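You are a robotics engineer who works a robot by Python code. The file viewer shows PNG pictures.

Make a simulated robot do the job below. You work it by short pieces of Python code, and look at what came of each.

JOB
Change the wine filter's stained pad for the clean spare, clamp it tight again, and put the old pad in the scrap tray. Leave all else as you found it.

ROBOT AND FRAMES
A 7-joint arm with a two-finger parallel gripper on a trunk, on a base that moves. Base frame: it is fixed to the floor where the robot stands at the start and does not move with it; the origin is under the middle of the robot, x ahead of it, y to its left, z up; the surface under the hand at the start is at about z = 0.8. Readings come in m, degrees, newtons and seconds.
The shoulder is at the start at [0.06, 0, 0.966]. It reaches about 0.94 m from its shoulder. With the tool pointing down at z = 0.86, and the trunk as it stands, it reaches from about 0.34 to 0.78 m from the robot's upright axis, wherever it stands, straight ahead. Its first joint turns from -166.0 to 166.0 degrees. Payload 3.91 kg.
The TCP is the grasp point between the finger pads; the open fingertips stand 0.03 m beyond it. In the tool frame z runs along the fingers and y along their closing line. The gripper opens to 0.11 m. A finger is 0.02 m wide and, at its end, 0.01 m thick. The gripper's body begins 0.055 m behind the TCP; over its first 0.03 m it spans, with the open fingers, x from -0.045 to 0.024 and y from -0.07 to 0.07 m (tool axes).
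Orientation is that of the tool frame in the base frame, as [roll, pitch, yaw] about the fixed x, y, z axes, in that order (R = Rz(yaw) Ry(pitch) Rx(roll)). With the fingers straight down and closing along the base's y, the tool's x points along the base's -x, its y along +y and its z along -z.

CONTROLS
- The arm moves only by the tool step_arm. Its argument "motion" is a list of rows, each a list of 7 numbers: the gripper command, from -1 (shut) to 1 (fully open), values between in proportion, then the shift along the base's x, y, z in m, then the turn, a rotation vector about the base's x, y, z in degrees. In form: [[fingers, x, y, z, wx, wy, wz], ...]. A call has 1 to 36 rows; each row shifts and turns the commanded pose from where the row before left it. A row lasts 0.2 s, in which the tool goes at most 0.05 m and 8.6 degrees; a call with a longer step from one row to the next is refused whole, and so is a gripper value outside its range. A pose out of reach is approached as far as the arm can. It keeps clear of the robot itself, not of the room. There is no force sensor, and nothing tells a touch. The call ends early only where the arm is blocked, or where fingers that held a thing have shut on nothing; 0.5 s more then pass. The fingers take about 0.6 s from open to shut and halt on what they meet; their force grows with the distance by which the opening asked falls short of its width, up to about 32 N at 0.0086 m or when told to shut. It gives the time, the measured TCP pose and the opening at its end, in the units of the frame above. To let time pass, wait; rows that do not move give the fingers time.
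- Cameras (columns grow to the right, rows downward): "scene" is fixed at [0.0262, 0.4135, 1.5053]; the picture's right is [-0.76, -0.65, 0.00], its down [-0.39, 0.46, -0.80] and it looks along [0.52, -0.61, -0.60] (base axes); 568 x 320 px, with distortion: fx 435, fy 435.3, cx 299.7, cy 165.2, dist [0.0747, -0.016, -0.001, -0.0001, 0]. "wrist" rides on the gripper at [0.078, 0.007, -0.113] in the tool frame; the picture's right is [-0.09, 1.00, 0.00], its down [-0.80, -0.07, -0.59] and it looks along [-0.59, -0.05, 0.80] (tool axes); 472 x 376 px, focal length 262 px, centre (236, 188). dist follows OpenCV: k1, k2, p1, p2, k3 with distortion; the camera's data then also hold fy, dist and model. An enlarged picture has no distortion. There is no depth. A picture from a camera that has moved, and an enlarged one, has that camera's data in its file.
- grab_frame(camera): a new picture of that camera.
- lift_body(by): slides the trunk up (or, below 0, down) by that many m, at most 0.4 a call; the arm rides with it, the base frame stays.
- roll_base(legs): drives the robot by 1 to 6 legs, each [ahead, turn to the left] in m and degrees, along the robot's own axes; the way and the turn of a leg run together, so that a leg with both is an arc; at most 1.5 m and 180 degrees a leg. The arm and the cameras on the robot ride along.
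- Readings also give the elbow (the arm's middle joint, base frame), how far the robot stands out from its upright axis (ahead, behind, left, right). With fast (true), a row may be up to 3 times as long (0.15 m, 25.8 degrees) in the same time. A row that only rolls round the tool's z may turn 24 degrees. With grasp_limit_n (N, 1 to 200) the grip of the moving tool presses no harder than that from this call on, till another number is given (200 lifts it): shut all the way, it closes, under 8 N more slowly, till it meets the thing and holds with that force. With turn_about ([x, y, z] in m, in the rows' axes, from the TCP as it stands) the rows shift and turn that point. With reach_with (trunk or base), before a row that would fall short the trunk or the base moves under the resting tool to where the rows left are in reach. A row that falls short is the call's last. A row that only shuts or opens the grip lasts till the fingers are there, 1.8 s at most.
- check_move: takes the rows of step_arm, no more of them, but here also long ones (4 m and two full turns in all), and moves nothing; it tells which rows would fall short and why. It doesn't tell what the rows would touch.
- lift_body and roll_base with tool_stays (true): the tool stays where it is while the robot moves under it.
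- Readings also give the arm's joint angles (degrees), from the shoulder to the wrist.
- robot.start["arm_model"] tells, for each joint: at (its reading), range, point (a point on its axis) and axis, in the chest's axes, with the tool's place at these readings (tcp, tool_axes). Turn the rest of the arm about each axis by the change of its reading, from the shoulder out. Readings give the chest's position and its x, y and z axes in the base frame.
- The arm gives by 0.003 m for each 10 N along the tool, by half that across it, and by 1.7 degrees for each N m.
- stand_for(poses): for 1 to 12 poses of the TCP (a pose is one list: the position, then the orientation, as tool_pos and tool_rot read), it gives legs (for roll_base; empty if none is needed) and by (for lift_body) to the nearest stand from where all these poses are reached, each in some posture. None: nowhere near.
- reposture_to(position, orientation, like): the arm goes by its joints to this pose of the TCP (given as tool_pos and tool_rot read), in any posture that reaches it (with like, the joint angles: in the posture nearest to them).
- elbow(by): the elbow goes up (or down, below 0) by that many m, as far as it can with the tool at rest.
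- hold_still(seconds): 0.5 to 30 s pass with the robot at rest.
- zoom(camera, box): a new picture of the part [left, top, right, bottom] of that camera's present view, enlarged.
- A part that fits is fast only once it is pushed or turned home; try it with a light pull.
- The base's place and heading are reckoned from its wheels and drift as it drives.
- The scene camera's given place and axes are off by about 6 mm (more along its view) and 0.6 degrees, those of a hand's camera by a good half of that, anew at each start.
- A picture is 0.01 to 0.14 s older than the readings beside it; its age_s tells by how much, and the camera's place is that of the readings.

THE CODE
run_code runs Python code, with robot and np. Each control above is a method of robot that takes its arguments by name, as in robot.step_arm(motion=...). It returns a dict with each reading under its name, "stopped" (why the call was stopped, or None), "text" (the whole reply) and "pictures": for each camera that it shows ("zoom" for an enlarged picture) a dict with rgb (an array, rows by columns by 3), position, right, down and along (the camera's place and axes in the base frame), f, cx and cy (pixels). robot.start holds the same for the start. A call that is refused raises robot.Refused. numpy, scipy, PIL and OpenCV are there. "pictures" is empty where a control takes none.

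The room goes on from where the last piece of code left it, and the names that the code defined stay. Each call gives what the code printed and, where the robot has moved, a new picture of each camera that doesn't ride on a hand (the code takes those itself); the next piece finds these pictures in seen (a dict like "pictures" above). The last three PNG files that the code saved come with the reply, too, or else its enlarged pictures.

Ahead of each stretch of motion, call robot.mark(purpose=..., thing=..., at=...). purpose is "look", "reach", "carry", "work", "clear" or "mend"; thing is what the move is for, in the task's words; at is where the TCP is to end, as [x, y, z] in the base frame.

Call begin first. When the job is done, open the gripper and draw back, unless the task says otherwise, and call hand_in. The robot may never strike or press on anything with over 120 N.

Request:
begin()

```text
The code runs in /workdir/runs/start0.
clock: 0.0
tool_pos: [0.4032, -0.0829, 1.0555]
tool_rot: [180.0, 0.0, -179.9]
gripper_width: 0.11
joint angles: [11.8, -8.4, -2.7, 118.2, 0.0, 68.9, -14.5]
elbow: [0.0425, 0.0026, 1.3484]
trunk travel left (down, up): [-0.411, 0.199]
robot x, y, heading: [-0.0005, 0.0026, 0.3]
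stands out: [0.451, 0.249, 0.258, 0.258]
chest position: [0.0236, -0.0005, 0.9692]
chest axes: [[0.9997, 0.0, -0.0237], [0.0, 1.0, -0.0001], [0.0237, 0.0001, 0.9997]]
at 0 s; pictures: scene
```

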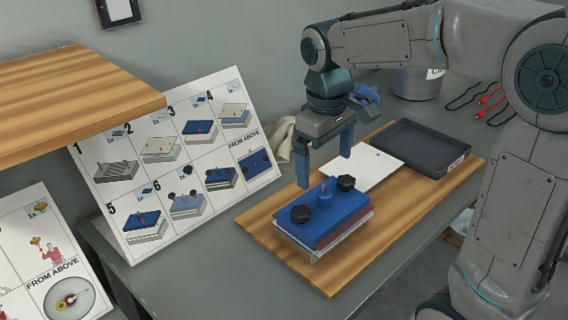

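```python
from PIL import Image
import cv2
print(robot.start.keys())
print(robot.start['arm_model'])
def save(p,name,scale=1):
    im=Image.fromarray(np.asarray(p['rgb']).astype(np.uint8))
    if scale!=1: im=im.resize((int(im.width*scale),int(im.height*scale)),Image.LANCZOS)
    im.save(name)
z1=robot.zoom(camera='scene',box=[60,55,300,275])['pictures']['zoom']; save(z1,'a.png')
z2=robot.zoom(camera='scene',box=[255,160,395,275])['pictures']['zoom']; save(z2,'b.png')
w0=robot.grab_frame(camera='wrist')['pictures']['wrist']; save(w0,'c.png',2)
print({k:v for k,v in z1.items() if k!='rgb'}, z1['rgb'].shape)
print({k:v for k,v in w0.items() if k!='rgb'})
```

```text
dict_keys(['stopped', 'text', 'clock', 'tool_pos', 'tool_rot', 'gripper_width', 'joint angles', 'elbow', 'trunk travel left (down, up)', 'robot x, y, heading', 'stands out', 'chest position', 'chest axes', 'pictures', 'arm_model'])
{'at': [11.77, -8.36, -2.71, 118.16, -0.02, 68.93, -14.46], 'range': [[-164.0, 164.0], [-84.0, 118.0], [-147.0, 147.0], [2.0, 147.0], [-164.0, 164.0], [-115.0, 115.0], [-172.0, 172.0]], 'point': [[0.041, 0.0, -0.1633], [0.0372, -0.0001, -0.0033], [0.0183, 0.0033, 0.1091], [0.0102, 0.0018, 0.3776], [0.1247, -0.0276, 0.3779], [0.3435, -0.0829, 0.3025], [0.3468, -0.0829, 0.2325]], 'axis': [[0.0237, 0.0001, -0.9997], [0.2038, 0.979, 0.0049], [-0.1658, 0.0296, 0.9857], [0.2492, 0.9684, 0.0128], [0.9195, -0.2324, -0.3172], [0.2491, 0.9684, 0.0125], [0.0466, 0.0009, -0.9989]], 'slides': [False, False, False, False, False, False, False], 'tcp': [0.3531, -0.0828, 0.0977], 'tool_axes': [[-0.9989, -0.0004, -0.0466], [-0.0005, 1.0, 0.0009], [0.0466, 0.0009, -0.9989]]}
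{'position': array([0.0262, 0.4135, 1.5053]), 'right': array([-0.7607, -0.6491,  0.    ]), 'down': array([-0.3911,  0.4584, -0.798 ]), 'along': array([ 0.518 , -0.6071, -0.6026]), 'f': 634.3, 'cx': 427.3, 'cy': 159.6, 'age_s': 0.09} (319, 568, 3)
{'position': array([ 0.3252, -0.0756,  1.1681]), 'right': array([0.0873, 0.9962, 0.0013]), 'down': array([ 0.801 , -0.0709,  0.5945]), 'along': array([ 0.5922, -0.0508, -0.8041]), 'f': 261.9, 'cx': 236.0, 'cy': 188.0, 'age_s': 0.079}
at 0 s; pictures: a.png, b.png, c.png
```

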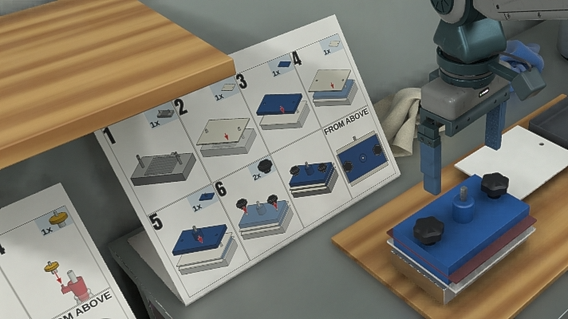

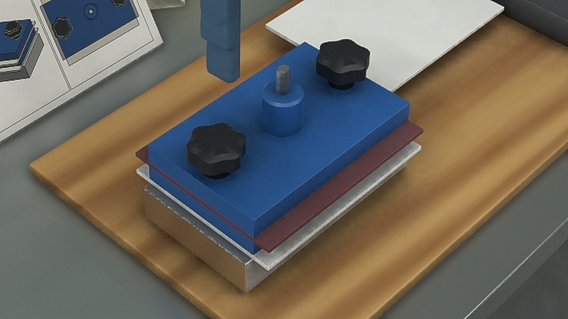

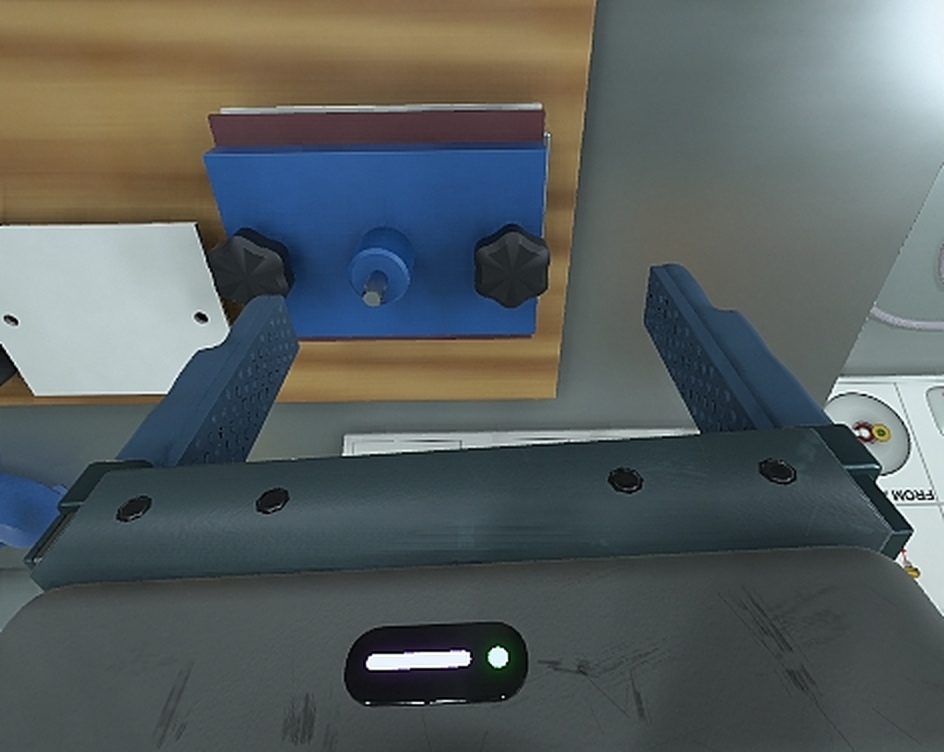

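```python
for n,b in zip('abc',[[70,110,200,200],[165,62,290,165],[95,150,290,265]]):
    z=robot.zoom(camera='scene',box=b)['pictures']['zoom']; save(z,n+'.png',2)
```

```text
at 0 s; pictures: a.png, b.png, c.png
```

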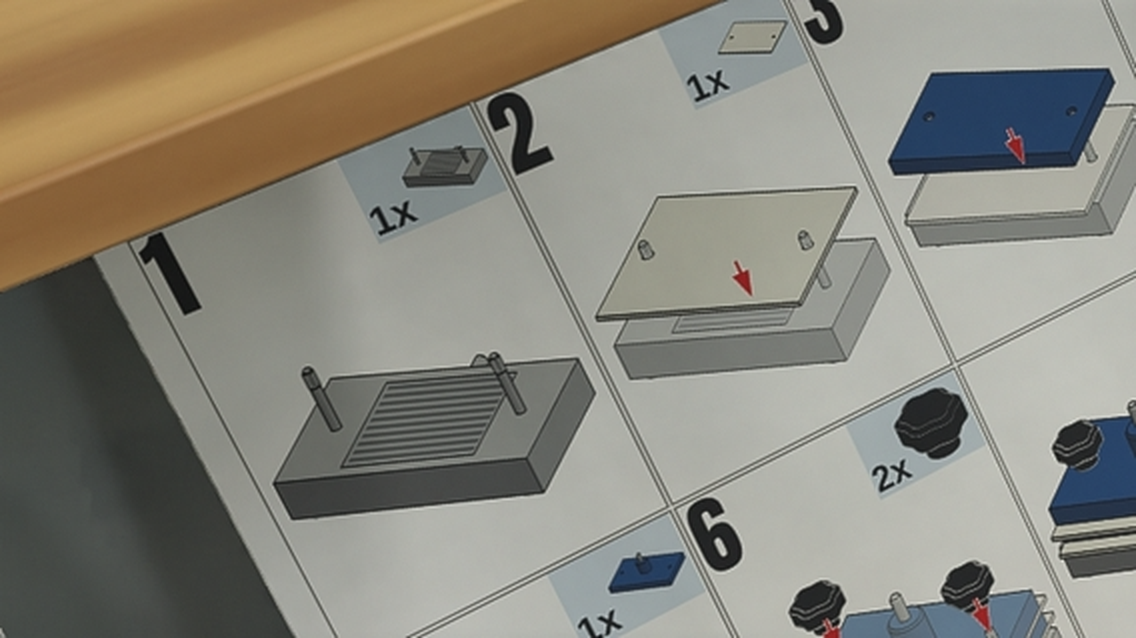

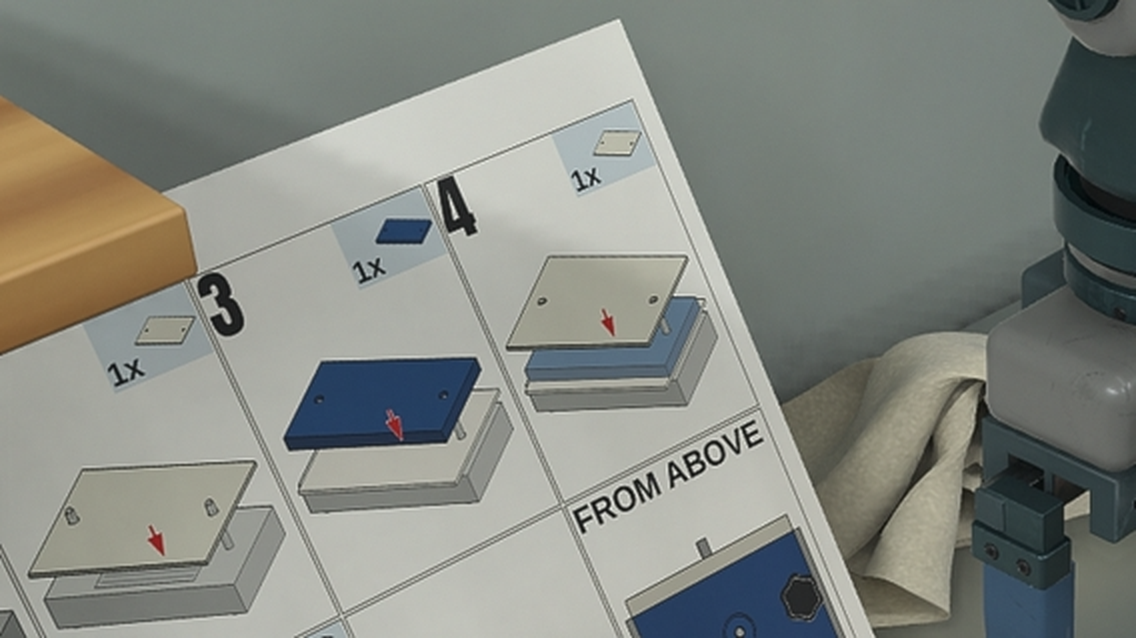

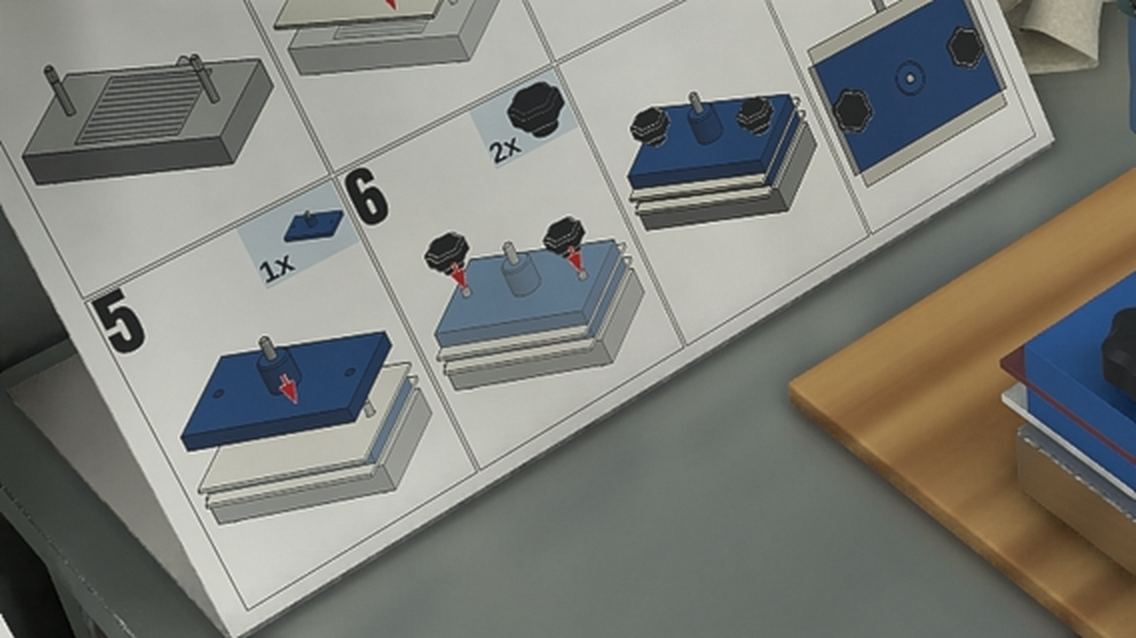

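```python
Z={}
for n,b in zip('abc',[[265,170,385,270],[310,130,420,200],[355,105,495,190]]):
    z=robot.zoom(camera='scene',box=b)['pictures']['zoom']; save(z,n+'.png',2); Z[n]=z
    print({k:v for k,v in z.items() if k!='rgb'})
S0=robot.grab_frame(camera='scene')['pictures']['scene']
print({k:v for k,v in S0.items() if k!='rgb'})
```

```text
{'position': array([0.0262, 0.4135, 1.5053]), 'right': array([-0.7607, -0.6491,  0.    ]), 'down': array([-0.3911,  0.4584, -0.798 ]), 'along': array([ 0.518 , -0.6071, -0.6026]), 'f': 1394.6, 'cx': 203.2, 'cy': -15.4, 'age_s': 0.09}
{'position': array([0.0262, 0.4135, 1.5053]), 'right': array([-0.7607, -0.6491,  0.    ]), 'down': array([-0.3911,  0.4584, -0.798 ]), 'along': array([ 0.518 , -0.6071, -0.6026]), 'f': 1985.8, 'cx': -12.6, 'cy': 160.4, 'age_s': 0.09}
{'position': array([0.0262, 0.4135, 1.5053]), 'right': array([-0.7607, -0.6491,  0.    ]), 'down': array([-0.3911,  0.4584, -0.798 ]), 'along': array([ 0.518 , -0.6071, -0.6026]), 'f': 1638.5, 'cx': -182.8, 'cy': 225.7, 'age_s': 0.09}
{'position': array([0.0262, 0.4135, 1.5053]), 'right': array([-0.7607, -0.6491,  0.    ]), 'down': array([-0.3911,  0.4584, -0.798 ]), 'along': array([ 0.518 , -0.6071, -0.6026]), 'f': 435.0, 'cx': 299.7, 'cy': 165.2, 'fy': 435.3, 'dist': array([ 0.0747, -0.016 , -0.001 , -0.0001,  0.    ]), 'model': 'radial', 'age_s': 0.09}
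at 0 s; pictures: a.png, b.png, c.png
```

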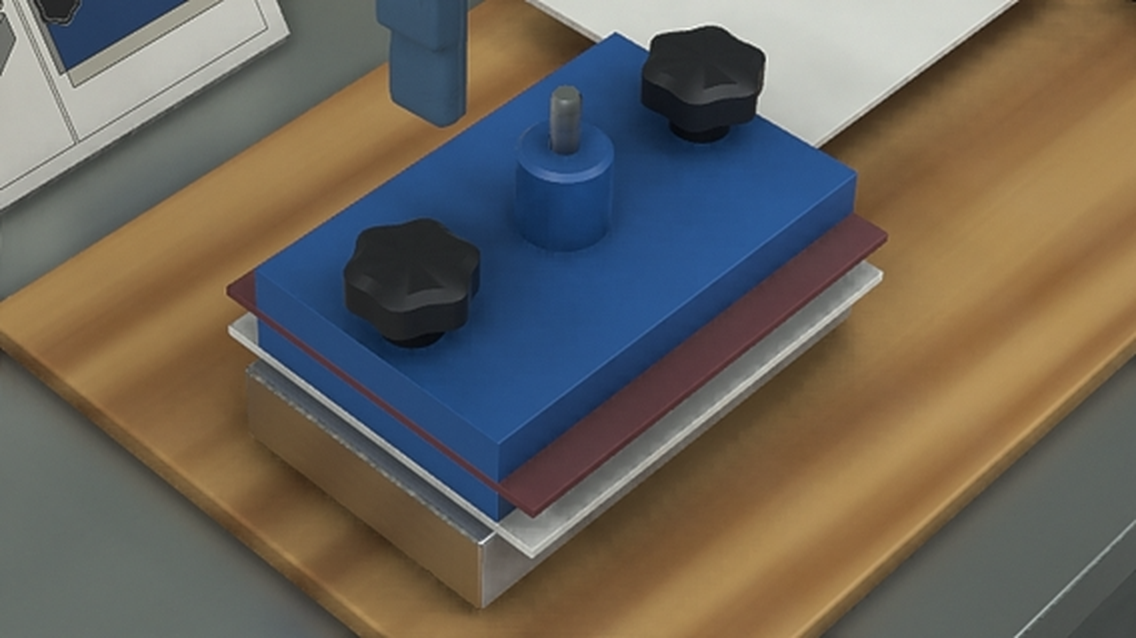

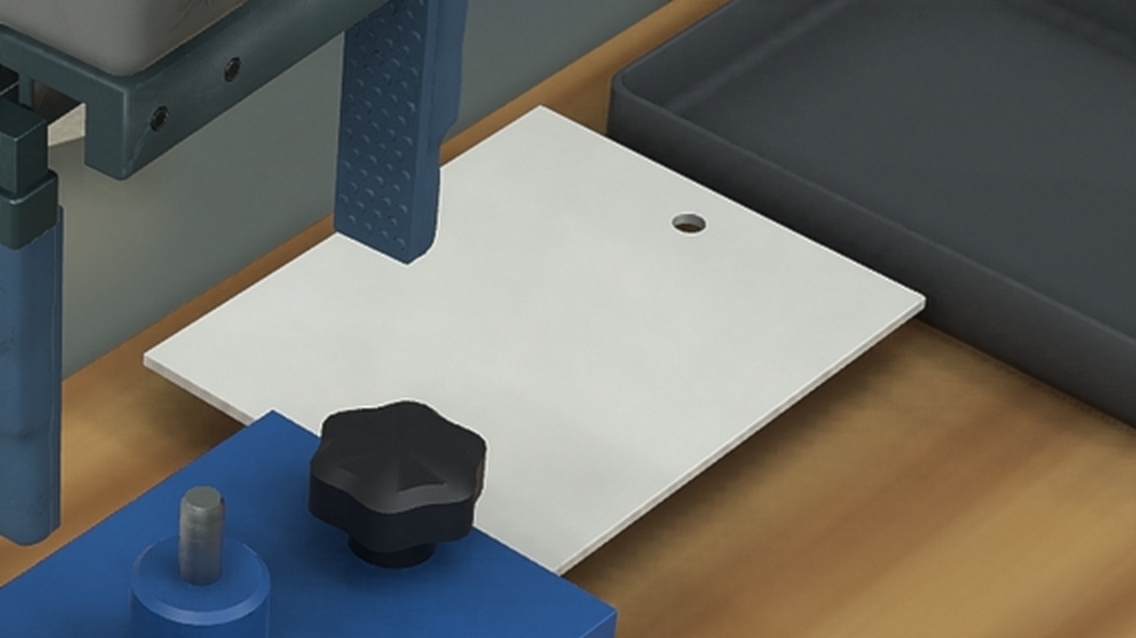

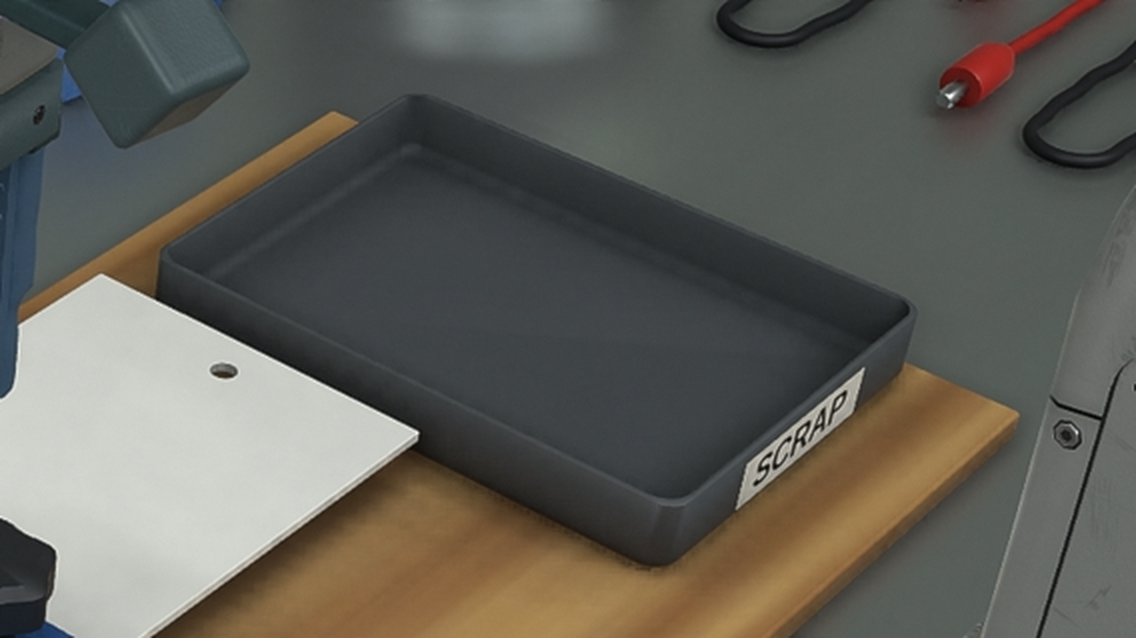

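```python
W={}
for n,b in zip('abc',[[95,40,285,180],[0,90,140,210],[160,90,290,180]]):
    z=robot.zoom(camera='wrist',box=b)['pictures']['zoom']; save(z,n+'.png',2); W[n]=z
    print({k:v for k,v in z.items() if k!='rgb'},z['rgb'].shape)
```

```text
{'position': array([ 0.3252, -0.0756,  1.1681]), 'right': array([0.0873, 0.9962, 0.0013]), 'down': array([ 0.801 , -0.0709,  0.5945]), 'along': array([ 0.5922, -0.0508, -0.8041]), 'f': 650.7, 'cx': 350.3, 'cy': 381.8, 'age_s': 0.079} (376, 472, 3)
{'position': array([ 0.3252, -0.0756,  1.1681]), 'right': array([0.0873, 0.9962, 0.0013]), 'down': array([ 0.801 , -0.0709,  0.5945]), 'along': array([ 0.5922, -0.0508, -0.8041]), 'f': 820.8, 'cx': 739.5, 'cy': 307.1, 'age_s': 0.079} (376, 472, 3)
{'position': array([ 0.3252, -0.0756,  1.1681]), 'right': array([0.0873, 0.9962, 0.0013]), 'down': array([ 0.801 , -0.0709,  0.5945]), 'along': array([ 0.5922, -0.0508, -0.8041]), 'f': 951.1, 'cx': 275.9, 'cy': 380.4, 'age_s': 0.079} (376, 472, 3)
at 0 s; pictures: a.png, b.png, c.png
```

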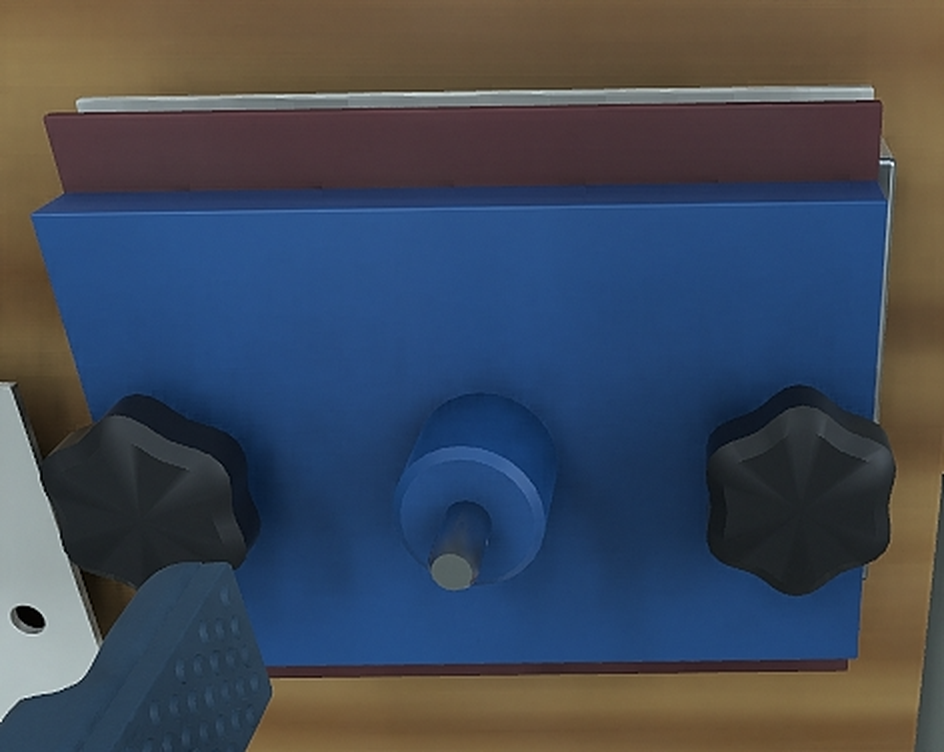

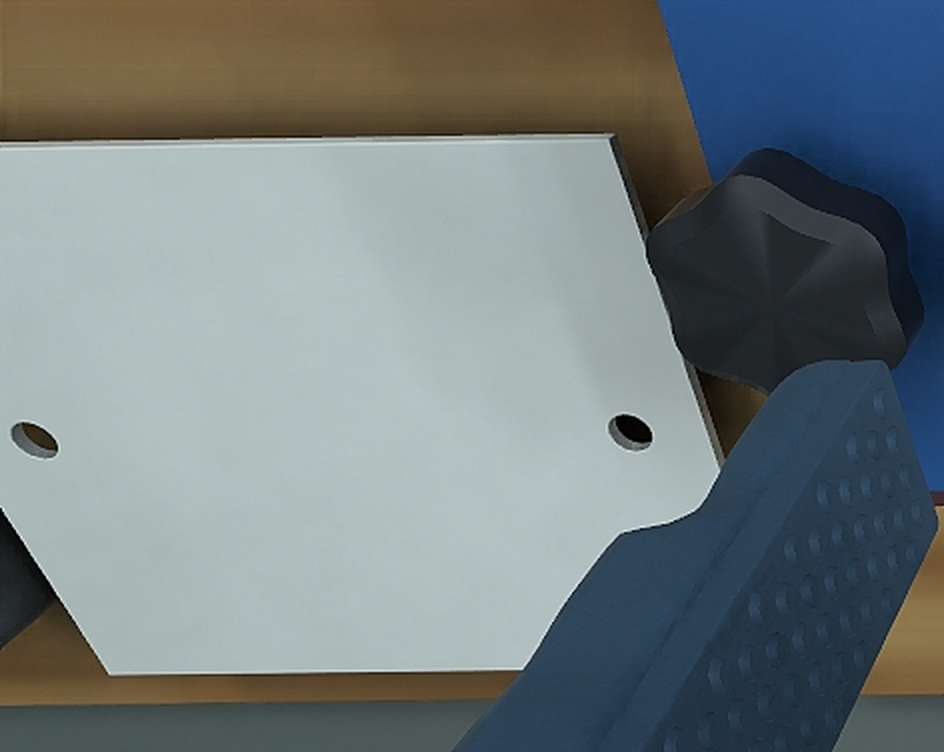

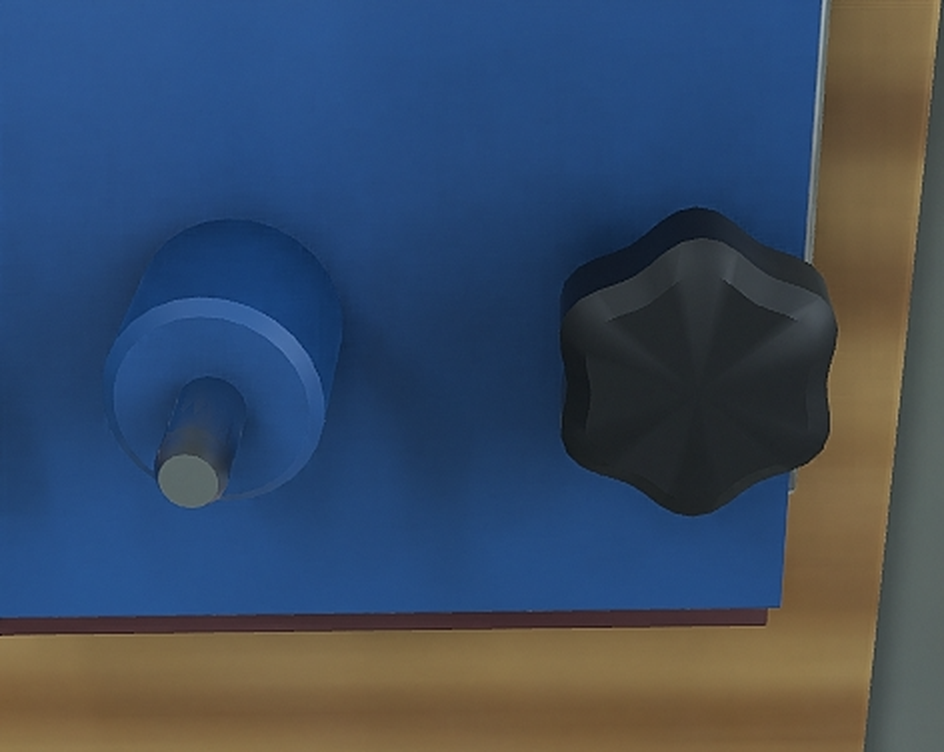

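```python
from scipy.spatial.transform import Rotation as Rot
np.set_printoptions(precision=4,suppress=True,linewidth=150)
def ray(p,u,v,s=2):
    # u,v in picture scaled by s
    u=(u+0.5)/s-0.5; v=(v+0.5)/s-0.5
    if 'dist' in p:
        K=np.array([[p['f'],0,p['cx']],[0,p['fy'],p['cy']],[0,0,1]])
        x,y=cv2.undistortPoints(np.array([[[u,v]]],float),K,np.array(p['dist']))[0,0]
    else: x=(u-p['cx'])/p['f']; y=(v-p['cy'])/p['f']
    d=x*np.array(p['right'])+y*np.array(p['down'])+np.array(p['along'])
    return np.array(p['position']),d/np.linalg.norm(d)
def tri(*rs):
    A=np.zeros((3,3));b=np.zeros(3)
    for o,d in rs:
        M=np.eye(3)-np.outer(d,d);A+=M;b+=M@o
    X=np.linalg.solve(A,b)
    return X,[round(float(np.linalg.norm(np.cross(X-o,d))),4) for o,d in rs]
def onz(r,z):
    o,d=r; return o+d*(z-o[2])/d[2]
def proj(p,X,s=2):
    q=np.array(X)-p['position']; z=q@p['along']
    return np.array([(p['cx']+p['f']*(q@p['right'])/z+.5)*s-.5,(p['cy']+p['f']*(q@p['down'])/z+.5)*s-.5])
pairs={'plate nearL':(('a',499,443),('a',886,203)),'plate nearR':(('a',857,172),('a',32,215)),'plate farL':(('a',256,268),('a',857,657)),
'pad nearL':(('a',534,510),('a',882,103)),'pad nearR':(('a',887,234),('a',44,116)),'pad farL':(('a',227,289),('a',847,669)),
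'wpad nearL':(('a',532,551),('a',873,90)),'wpad nearR':(('a',883,273),('a',76,101)),
'spigot':(('a',566,93),('a',452,571)),'knobL':(('a',412,262),('a',799,507)),'knobR':(('a',704,60),('a',138,513)),
'spare hole R':(('b',688,223),('b',35,440)),'spare farR':(('b',540,106),('b',110,674))}
for k,(a,b) in pairs.items():
    print(k,*tri(ray(Z[a[0]],*a[1:]),ray(W[b[0]],*b[1:])))
print('board farL',tri(ray(z2,30,165,1),ray(w0,556,398)))
```

```text
plate nearL [ 0.3882 -0.0457  0.8888] [0.0055, 0.0055]
plate nearR [ 0.3776 -0.2244  0.8805] [0.0058, 0.0058]
plate farL [ 0.4919 -0.0525  0.8941] [0.0049, 0.0049]
pad nearL [ 0.3733 -0.0445  0.8705] [0.0054, 0.0054]
pad nearR [ 0.3625 -0.2237  0.8613] [0.0055, 0.0055]
pad farL [ 0.5069 -0.0536  0.8752] [0.0052, 0.0052]
wpad nearL [ 0.3737 -0.0445  0.8519] [0.0056, 0.0056]
wpad nearR [ 0.3624 -0.224   0.8432] [0.0058, 0.0058]
spigot [ 0.433  -0.1338  0.9464] [0.0052, 0.0052]
knobL [ 0.4391 -0.0665  0.9182] [0.0051, 0.0051]
knobR [ 0.4295 -0.2056  0.9161] [0.0054, 0.0054]
spare hole R [ 0.508  -0.4796  0.7921] [0.0061, 0.0061]
spare farR [ 0.5475 -0.4481  0.8391] [0.0075, 0.0075]
board farL (array([ 0.6033, -0.0293,  0.8207]), [0.0052, 0.0052])
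at 0 s; pictures: none, as the robot has not moved
```

```python
for z in (0.81,0.83,0.85,0.87):
    print('z',z)
    s={k:onz(ray(Z['b'],*v),z)[:2] for k,v in dict(farR=(540,106),nearR=(924,298),farL=(144,356),holeR=(688,223)).items()}
    w={k:onz(ray(W['b'],*v),z)[:2] for k,v in dict(farR=(110,674),nearL=(609,139),holeR=(35,440),holeL=(630,432)).items()}
    print(s,np.linalg.norm(s['farR']-s['nearR']),np.linalg.norm(s['farR']-s['farL']))
    print(w,np.linalg.norm(w['holeR']-w['holeL']))
for z in (0.80,0.815):
    print([onz(ray(S0,*v,1),z) for v in [(234,220),(329,297),(486,160),(392,120),(355,310),(440,232)]])
save(S0,'a.png',2)
z=robot.zoom(camera='scene',box=[285,60,395,195])['pictures']['zoom']; save(z,'b.png',2); Z['g']=z
z=robot.zoom(camera='scene',box=[300,150,568,320])['pictures']['zoom']; save(z,'c.png',2); Z['e']=z
```

```text
z 0.81
{'farR': array([ 0.562 , -0.4868]), 'nearR': array([ 0.4199, -0.4759]), 'farL': array([ 0.5763, -0.3059]), 'holeR': array([ 0.4928, -0.4632])} 0.1425012384266182 0.18148572308215571
{'farR': array([ 0.5757, -0.4797]), 'nearL': array([ 0.4402, -0.2803]), 'holeR': array([ 0.5026, -0.4549]), 'holeL': array([ 0.5135, -0.3052])} 0.1500571993570844
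z 0.83
{'farR': array([ 0.5466, -0.4609]), 'nearR': array([ 0.4086, -0.4503]), 'farL': array([ 0.5605, -0.2852]), 'holeR': array([ 0.4794, -0.438 ])} 0.13840225271033396 0.17626536573763818
{'farR': array([ 0.5617, -0.4572]), 'nearL': array([ 0.4338, -0.2689]), 'holeR': array([ 0.4926, -0.4337]), 'holeL': array([ 0.5029, -0.2924])} 0.14167645658372027
z 0.85
{'farR': array([ 0.5312, -0.435 ]), 'nearR': array([ 0.3973, -0.4247]), 'farL': array([ 0.5446, -0.2645]), 'holeR': array([ 0.466 , -0.4128])} 0.13430326699404996 0.17104500839312053
{'farR': array([ 0.5478, -0.4346]), 'nearL': array([ 0.4274, -0.2574]), 'holeR': array([ 0.4827, -0.4125]), 'holeL': array([ 0.4924, -0.2796])} 0.13329571381035615
z 0.87
{'farR': array([ 0.5158, -0.4091]), 'nearR': array([ 0.386 , -0.3992]), 'farL': array([ 0.5288, -0.2438]), 'holeR': array([ 0.4526, -0.3876])} 0.13020428127776584 0.16582465104860278
{'farR': array([ 0.5338, -0.412 ]), 'nearL': array([ 0.4209, -0.246 ]), 'holeR': array([ 0.4728, -0.3913]), 'holeL': array([ 0.4819, -0.2667])} 0.12491497103699206
[array([ 0.6117, -0.0398,  0.8   ]), array([ 0.3186, -0.0155,  0.8   ]), array([ 0.265 , -0.6408,  0.8   ]), array([ 0.5655, -0.6599,  0.8   ]), array([ 0.2649, -0.0244,  0.8   ]), array([ 0.2358, -0.312 ,  0.8   ])]
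[array([ 0.5993, -0.0302,  0.815 ]), array([ 0.3124, -0.0064,  0.815 ]), array([ 0.2599, -0.6184,  0.815 ]), array([ 0.554 , -0.6371,  0.815 ]), array([ 0.2598, -0.0151,  0.815 ]), array([ 0.2314, -0.2966,  0.815 ])]
at 0 s; pictures: a.png, b.png, c.png
```

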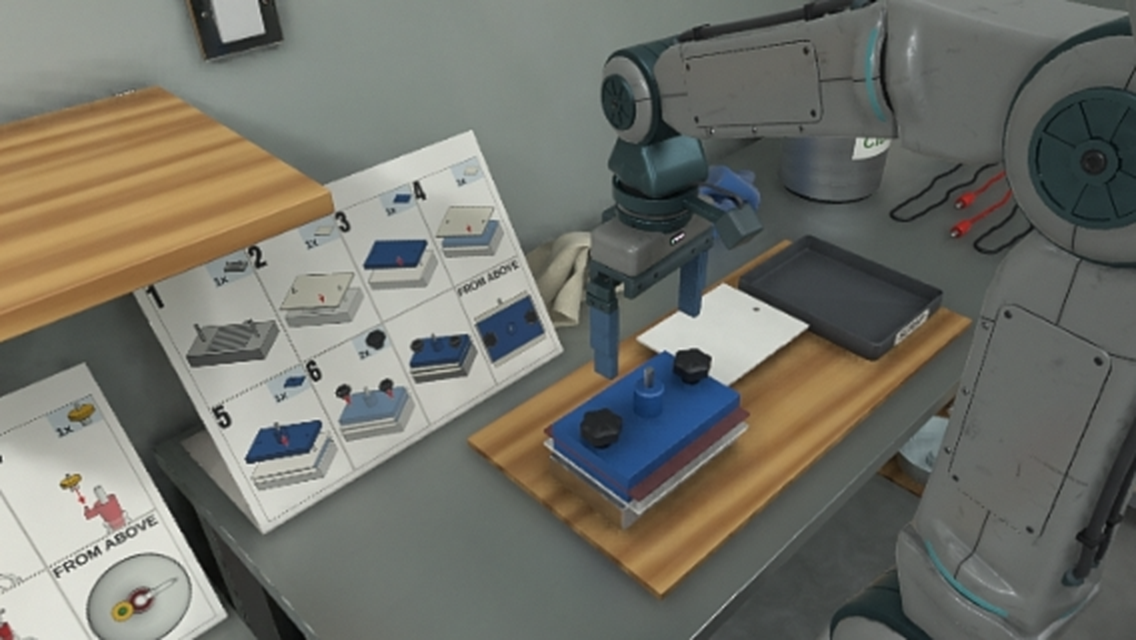

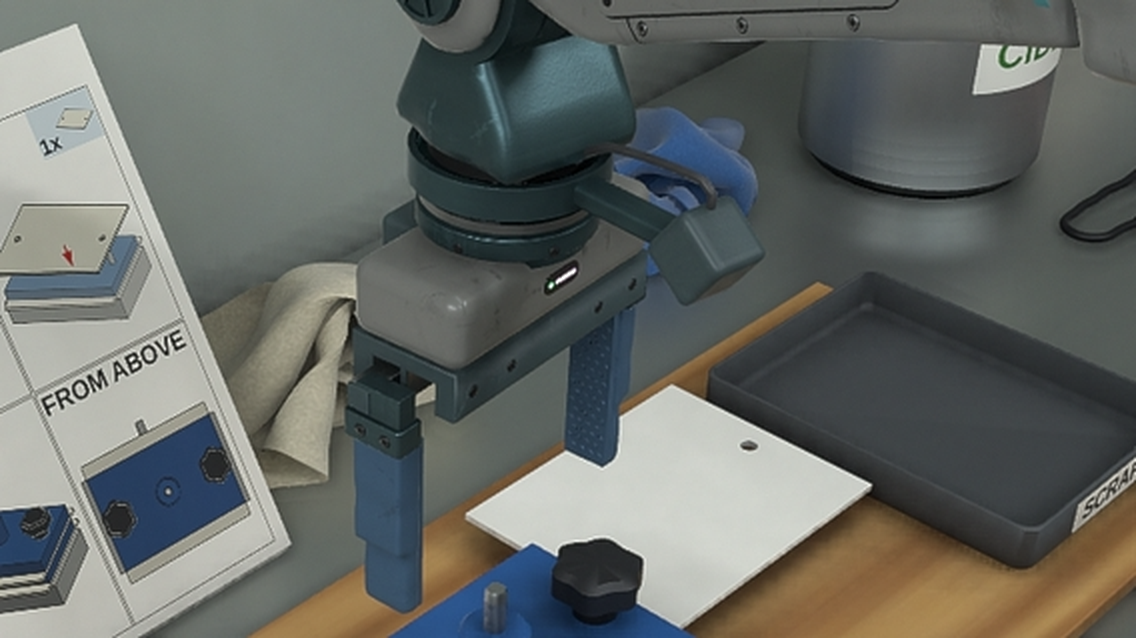

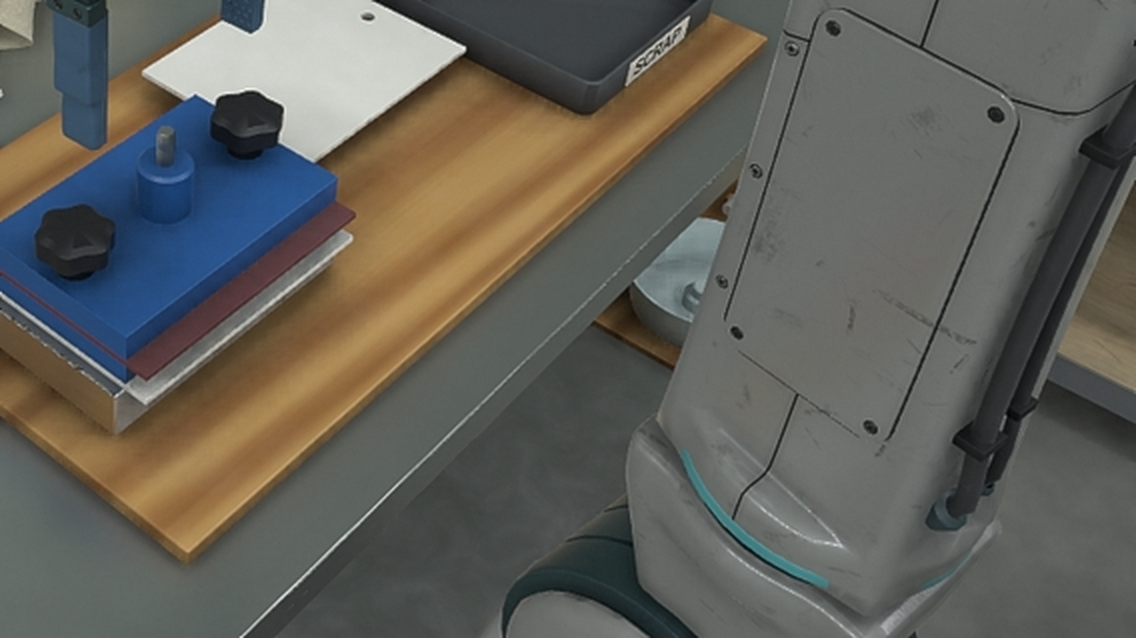

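```python
def Rdown(yaw):  # yaw 0: as at start
    return Rot.from_euler('z',yaw,degrees=True).as_matrix()@np.array([[-1,0,0],[0,1,0],[0,0,-1.]])
def Rside(head,tilt,up=1):
    h=np.radians(head);t=np.radians(tilt)
    z=np.array([np.cos(h)*np.cos(t),np.sin(h)*np.cos(t),-np.sin(t)])
    y=up*np.array([np.cos(h)*np.sin(t),np.sin(h)*np.sin(t),np.cos(t)])
    return np.column_stack([np.cross(y,z),y,z])
def eul(R): return Rot.from_matrix(R).as_euler('xyz',degrees=True)
def Rof(r): return Rot.from_euler('xyz',r['tool_rot'],degrees=True).as_matrix()
for z in (0.835,):
    print('tray rim',[onz(ray(Z['c'],*v),z) for v in [(155,252),(415,88),(922,305),(675,512)]])
print('tray foot',onz(ray(Z['c'],662,573),0.808))
print('bench left',[onz(ray(S0,*v),0.80) for v in [(160,445),(280,632),(262,532),(563,353)]])
for up in (1,-1):
    P=[[0.44,-0.067,0.93,*eul(Rdown(0))],[0.43,-0.205,0.93,*eul(Rdown(0))],[0.35,-0.13,0.88,*eul(Rside(-4,8,up))],[0.35,-0.13,0.94,*eul(Rside(-4,8,up))],[0.41,-0.35,0.87,*eul(Rside(-4,16,up))],[0.43,-0.45,0.88,*eul(Rside(-94,22,up))],[0.45,0.07,0.86,*eul(Rdown(90))]]
    print(robot.stand_for(poses=[list(map(float,p)) for p in P])['text'])
AM=robot.start['arm_model']
def fk(q,cp,ca):
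    T=np.eye(4);pts=[]
    for i in range(7):
        a=np.array(AM['axis'][i]);p=np.array(AM['point'][i])
        pts.append((T@np.r_[p,1])[:3])
        R=Rot.from_rotvec(a/np.linalg.norm(a)*np.radians(q[i]-AM['at'][i])).as_matrix()
        M=np.eye(4);M[:3,:3]=R;M[:3,3]=p-R@p;T=T@M
    C=np.array(ca).T
    return cp+C@(T@np.r_[AM['tcp'],1])[:3], C@T[:3,:3]@np.array(AM['tool_axes']).T,[cp+C@p for p in pts]
print(fk(robot.start['joint angles'],np.array(robot.start['chest position']),robot.start['chest axes']))
```

```text
tray rim [array([ 0.5358, -0.4797,  0.835 ]), array([ 0.5222, -0.6461,  0.835 ]), array([ 0.3062, -0.6302,  0.835 ]), array([ 0.3187, -0.4604,  0.835 ])]
tray foot [ 0.3187 -0.462   0.808 ]
bench left [array([0.8712, 0.1878, 0.8   ]), array([0.5586, 0.2389, 0.8   ]), array([0.6736, 0.1852, 0.8   ]), array([ 0.6381, -0.2296,  0.8   ])]
legs: [[0.0, -90.0], [-0.15, 0.0], [0.0, 90.0]]
by: -0.1
legs: [[0.0, -90.0], [-0.15, 0.0], [0.0, 90.0]]
by: -0.1
(array([ 0.3787, -0.0833,  1.0585]), array([[-0.9997, -0.0007,  0.0235],
       [-0.0006,  1.    ,  0.001 ],
       [-0.0235,  0.001 , -0.9997]]), [array([ 0.0607, -0.0005,  0.805 ]), array([ 0.0607, -0.0006,  0.965 ]), array([0.0444, 0.0028, 1.0778]), array([0.0425, 0.0014, 1.3464]), array([ 0.157, -0.028,  1.344]), array([ 0.3739, -0.0834,  1.2635]), array([ 0.3756, -0.0834,  1.1934])])
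at 0 s; pictures: scene
```

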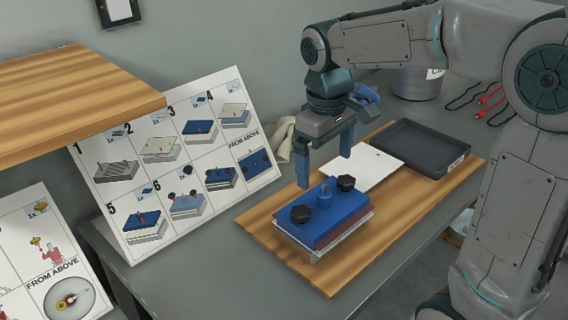

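```python
r=robot.start; p0=np.array(r['tool_pos']);R0=Rof(r)
zf=robot.zoom(camera='scene',box=[285,135,365,192])['pictures']['zoom']; Z['f']=zf
def overlay(p,pts,name,s=2,lines=()):
    im=cv2.resize(np.asarray(p['rgb']).astype(np.uint8),None,fx=s,fy=s,interpolation=cv2.INTER_CUBIC)
    for X in pts:
        u=proj(p,X,s); cv2.circle(im,(int(round(u[0])),int(round(u[1]))),2,(255,0,0),-1)
    for a,b in lines:
        u=proj(p,a,s);v=proj(p,b,s); cv2.line(im,tuple(int(round(k*16)) for k in u),tuple(int(round(k*16)) for k in v),(0,255,0),1,cv2.LINE_AA,4)
    Image.fromarray(im).save(name)
pts=[p0+R0@np.array([x,y,0.03]) for x in(-.01,.01) for y in(-.065,-.055,.055,.065)]
overlay(zf,pts,'a.png'); overlay(w0,pts,'b.png')
print([proj(zf,X) for X in pts]);print([proj(w0,X) for X in pts])
```

```text
[array([696.1251, 186.3629]), array([660.8114, 212.4168]), array([234.9474, 526.6131]), array([192.4734, 557.9498]), array([791.9627, 230.8935]), array([756.9163, 257.6109]), array([333.762 , 580.2002]), array([291.5062, 612.4137])]
[array([274.3645, 348.6323]), array([304.4505, 346.3197]), array([647.9254, 319.918 ]), array([680.3362, 317.4267]), array([253.6988, 293.6774]), array([285.9698, 291.0115]), array([655.4335, 260.4905]), array([690.3962, 257.6023])]
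at 0 s; pictures: a.png, b.png
```

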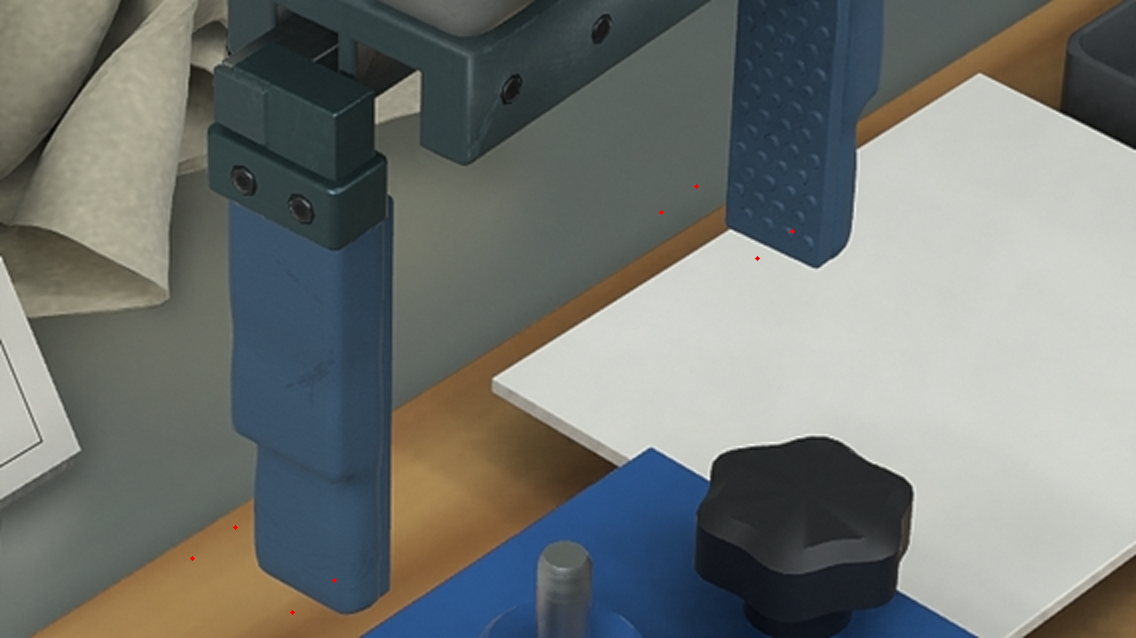

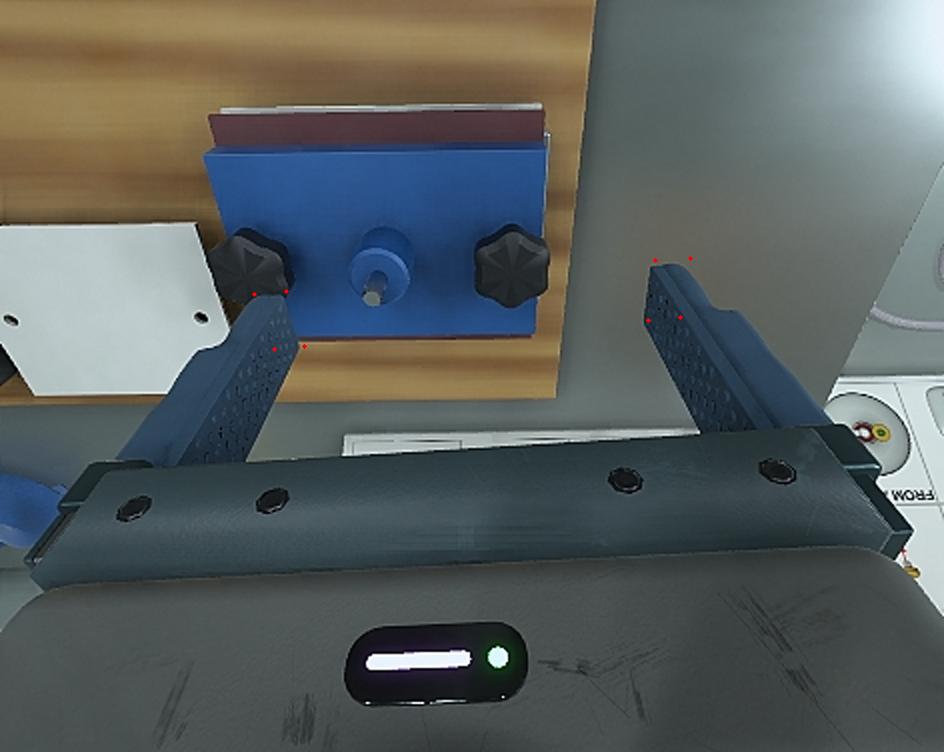

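```python
def longrows(p,R,seq,g=0):
    rows=[]
    for P,Q in seq:
        rows.append([g,*map(float,np.array(P)-p),*map(float,Rot.from_matrix(Q@R.T).as_rotvec(degrees=True))]);p=np.array(P);R=Q
    return rows
for back in (0.15,0.2,0.25):
  for up in (1,-1):
    o=np.array([back,0,0])
    seq=[([0.44,-0.067,0.93],Rdown(0)),([0.55,-0.09,0.85],Rdown(0)),([0.43,-0.205,0.93],Rdown(0)),([0.45,0.10,0.88],Rdown(0)),([0.40,0.0,1.0],Rdown(0)),
     ([0.32,-0.13,0.93],Rside(-4,20,up)),([0.32,-0.13,0.875],Rside(-4,8,up)),([0.35,-0.13,0.87],Rside(-4,8,up)),([0.35,-0.13,0.94],Rside(-4,8,up)),([0.43,-0.45,0.94],Rside(-94,22,up)),([0.43,-0.45,0.86],Rside(-94,22,up)),([0.43,-0.40,0.94],Rside(-94,22,up)),([0.37,-0.35,0.88],Rside(-4,16,up)),([0.41,-0.35,0.87],Rside(-4,16,up))]
    print(back,up,robot.check_move(motion=longrows(p0,R0,[(np.array(a)+o,b) for a,b in seq]))['text'])
```

```text
0.15 1 would fall short: row 6, 7, 8, 9, 10 (row 6: joint 4 at its end (1 is at the shoulder); short by 0.026 m and 17.0 degrees; another posture of the arm reaches the last pose; with reach_with the robot looks for a place from which the rows are in reach)
0.15 -1 would fall short: row 6, 7, 8, 9, 10 (row 6: joint 4, 5 at its end (1 is at the shoulder); short by 0.042 m and 27.0 degrees; another posture of the arm reaches the last pose; with reach_with the robot looks for a place from which the rows are in reach)
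0.2 1 every row is in reach
0.2 -1 every row is in reach
0.25 1 would fall short: row 2 (row 2: the arm is stretched; short by 0.019 m and 0.0 degrees; another posture of the arm reaches the last pose; with reach_with the robot looks for a place from which the rows are in reach)
0.25 -1 would fall short: row 2 (row 2: the arm is stretched; short by 0.019 m and 0.0 degrees; another posture of the arm reaches the last pose; with reach_with the robot looks for a place from which the rows are in reach)
at 0 s; pictures: scene
```

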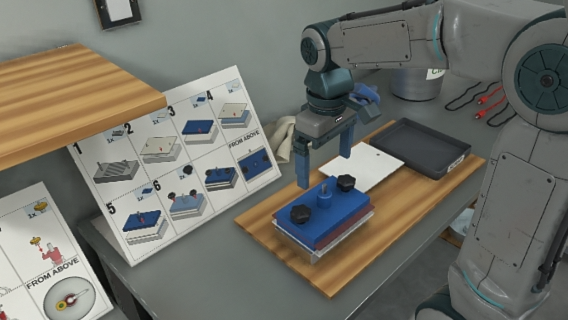

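```python
robot.mark(purpose='reach',thing='left clamp knob of the wine filter',at=[0.403,-0.083,1.055])
r=robot.roll_base(legs=[[-0.22,0]],tool_stays=True);print(r['text'])
w1=robot.grab_frame(camera='wrist')['pictures']['wrist']; save(w1,'a.png',2)
print({k:v for k,v in w1.items() if k!='rgb'})
print(fk(r['joint angles'],np.array(r['chest position']),r['chest axes'])[:2])
zf=robot.zoom(camera='scene',box=[285,135,365,192])['pictures']['zoom']
pts=[np.array(r['tool_pos'])+Rof(r)@np.array([x,y,0.03]) for x in(-.01,.01) for y in(-.065,-.055,.055,.065)]
overlay(zf,pts,'b.png')
```

```text
clock: 5.0
tool_pos: [0.4061, -0.0823, 1.0536]
tool_rot: [179.9, 0.1, -179.9]
gripper_width: 0.11
joint angles: [8.2, 28.9, -0.3, 72.1, 0.4, 78.9, -8.5]
elbow: [0.0577, -0.0297, 1.2801]
trunk travel left (down, up): [-0.411, 0.199]
robot x, y, heading: [-0.2181, 0.0009, -0.2]
stands out: [0.667, 0.25, 0.258, 0.258]
chest position: [-0.2172, -0.0002, 0.975]
chest axes: [[1.0, -0.0002, -0.0003], [0.0002, 1.0, -0.0001], [0.0003, 0.0001, 1.0]]
{'position': array([ 0.3263, -0.0757,  1.1685]), 'right': array([0.0883, 0.9961, 0.003 ]), 'down': array([ 0.8007, -0.0728,  0.5947]), 'along': array([ 0.5925, -0.0501, -0.8039]), 'f': 261.9, 'cx': 236.0, 'cy': 188.0, 'age_s': 0.08}
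(array([ 0.3799, -0.0823,  1.0646]), array([[-0.9997,  0.0005,  0.0257],
       [ 0.0006,  1.    ,  0.004 ],
       [-0.0257,  0.004 , -0.9996]]))
at 5 s; pictures: scene, a.png, b.png
```

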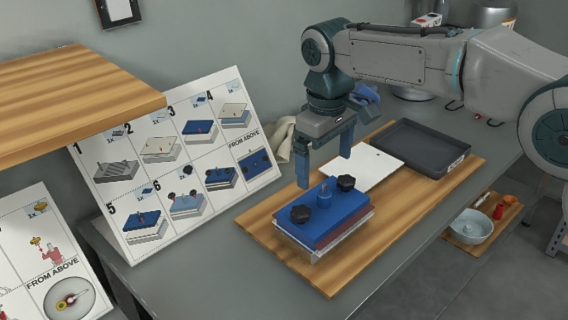

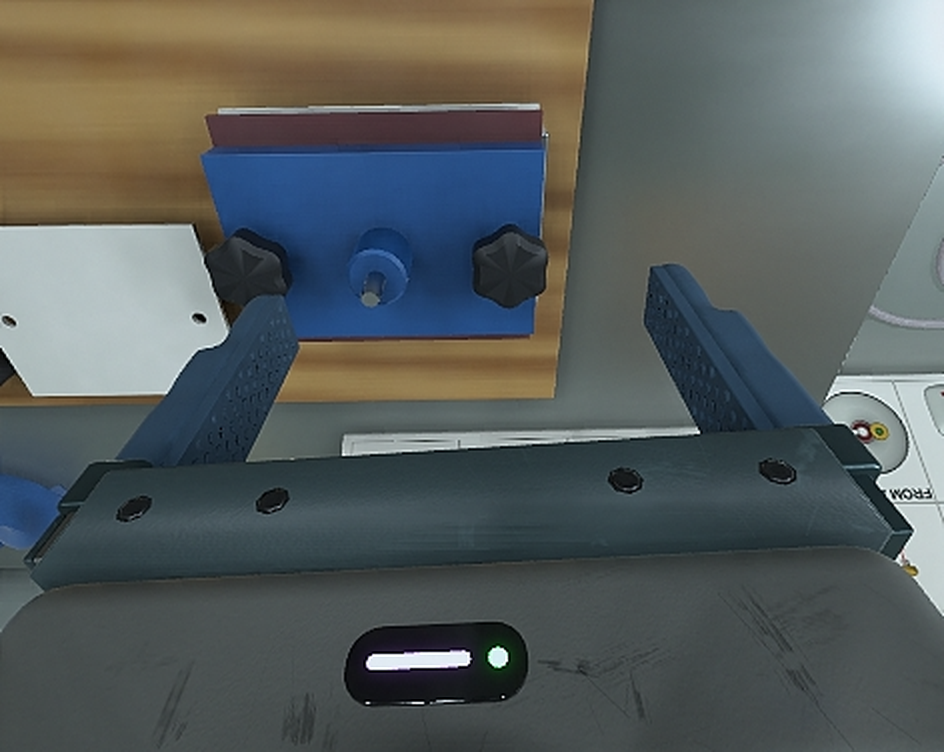

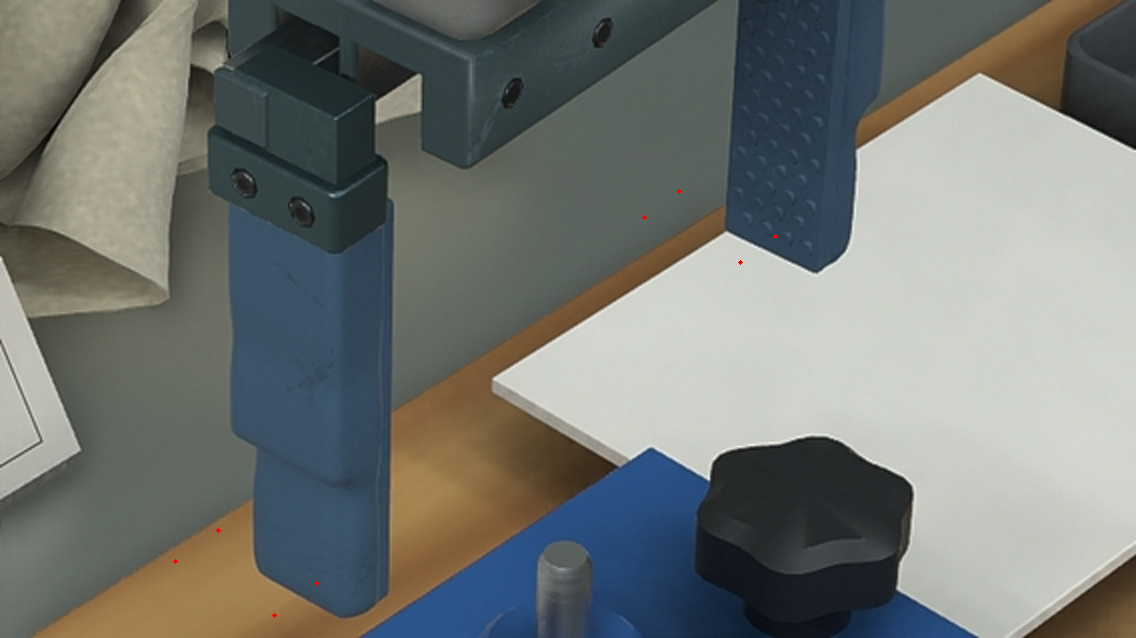

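```python
r=robot.grab_frame(camera='wrist');print(r['text']); print(r['pictures']['wrist']['position'])
def wz(box):
    r=robot.zoom(camera='wrist',box=box);p=r['pictures']['zoom'];return p
def sz(box):
    r=robot.zoom(camera='scene',box=box);p=r['pictures']['zoom'];return p
print(r.keys())
W['1a']=wz([95,40,285,180]);save(W['1a'],'a.png',2)
W['1b']=wz([0,90,140,210]);save(W['1b'],'b.png',2)
```

```text
taken
[ 0.3263 -0.0757  1.1685]
dict_keys(['stopped', 'text', 'taken', 'pictures'])
at 5 s; pictures: a.png, b.png
```

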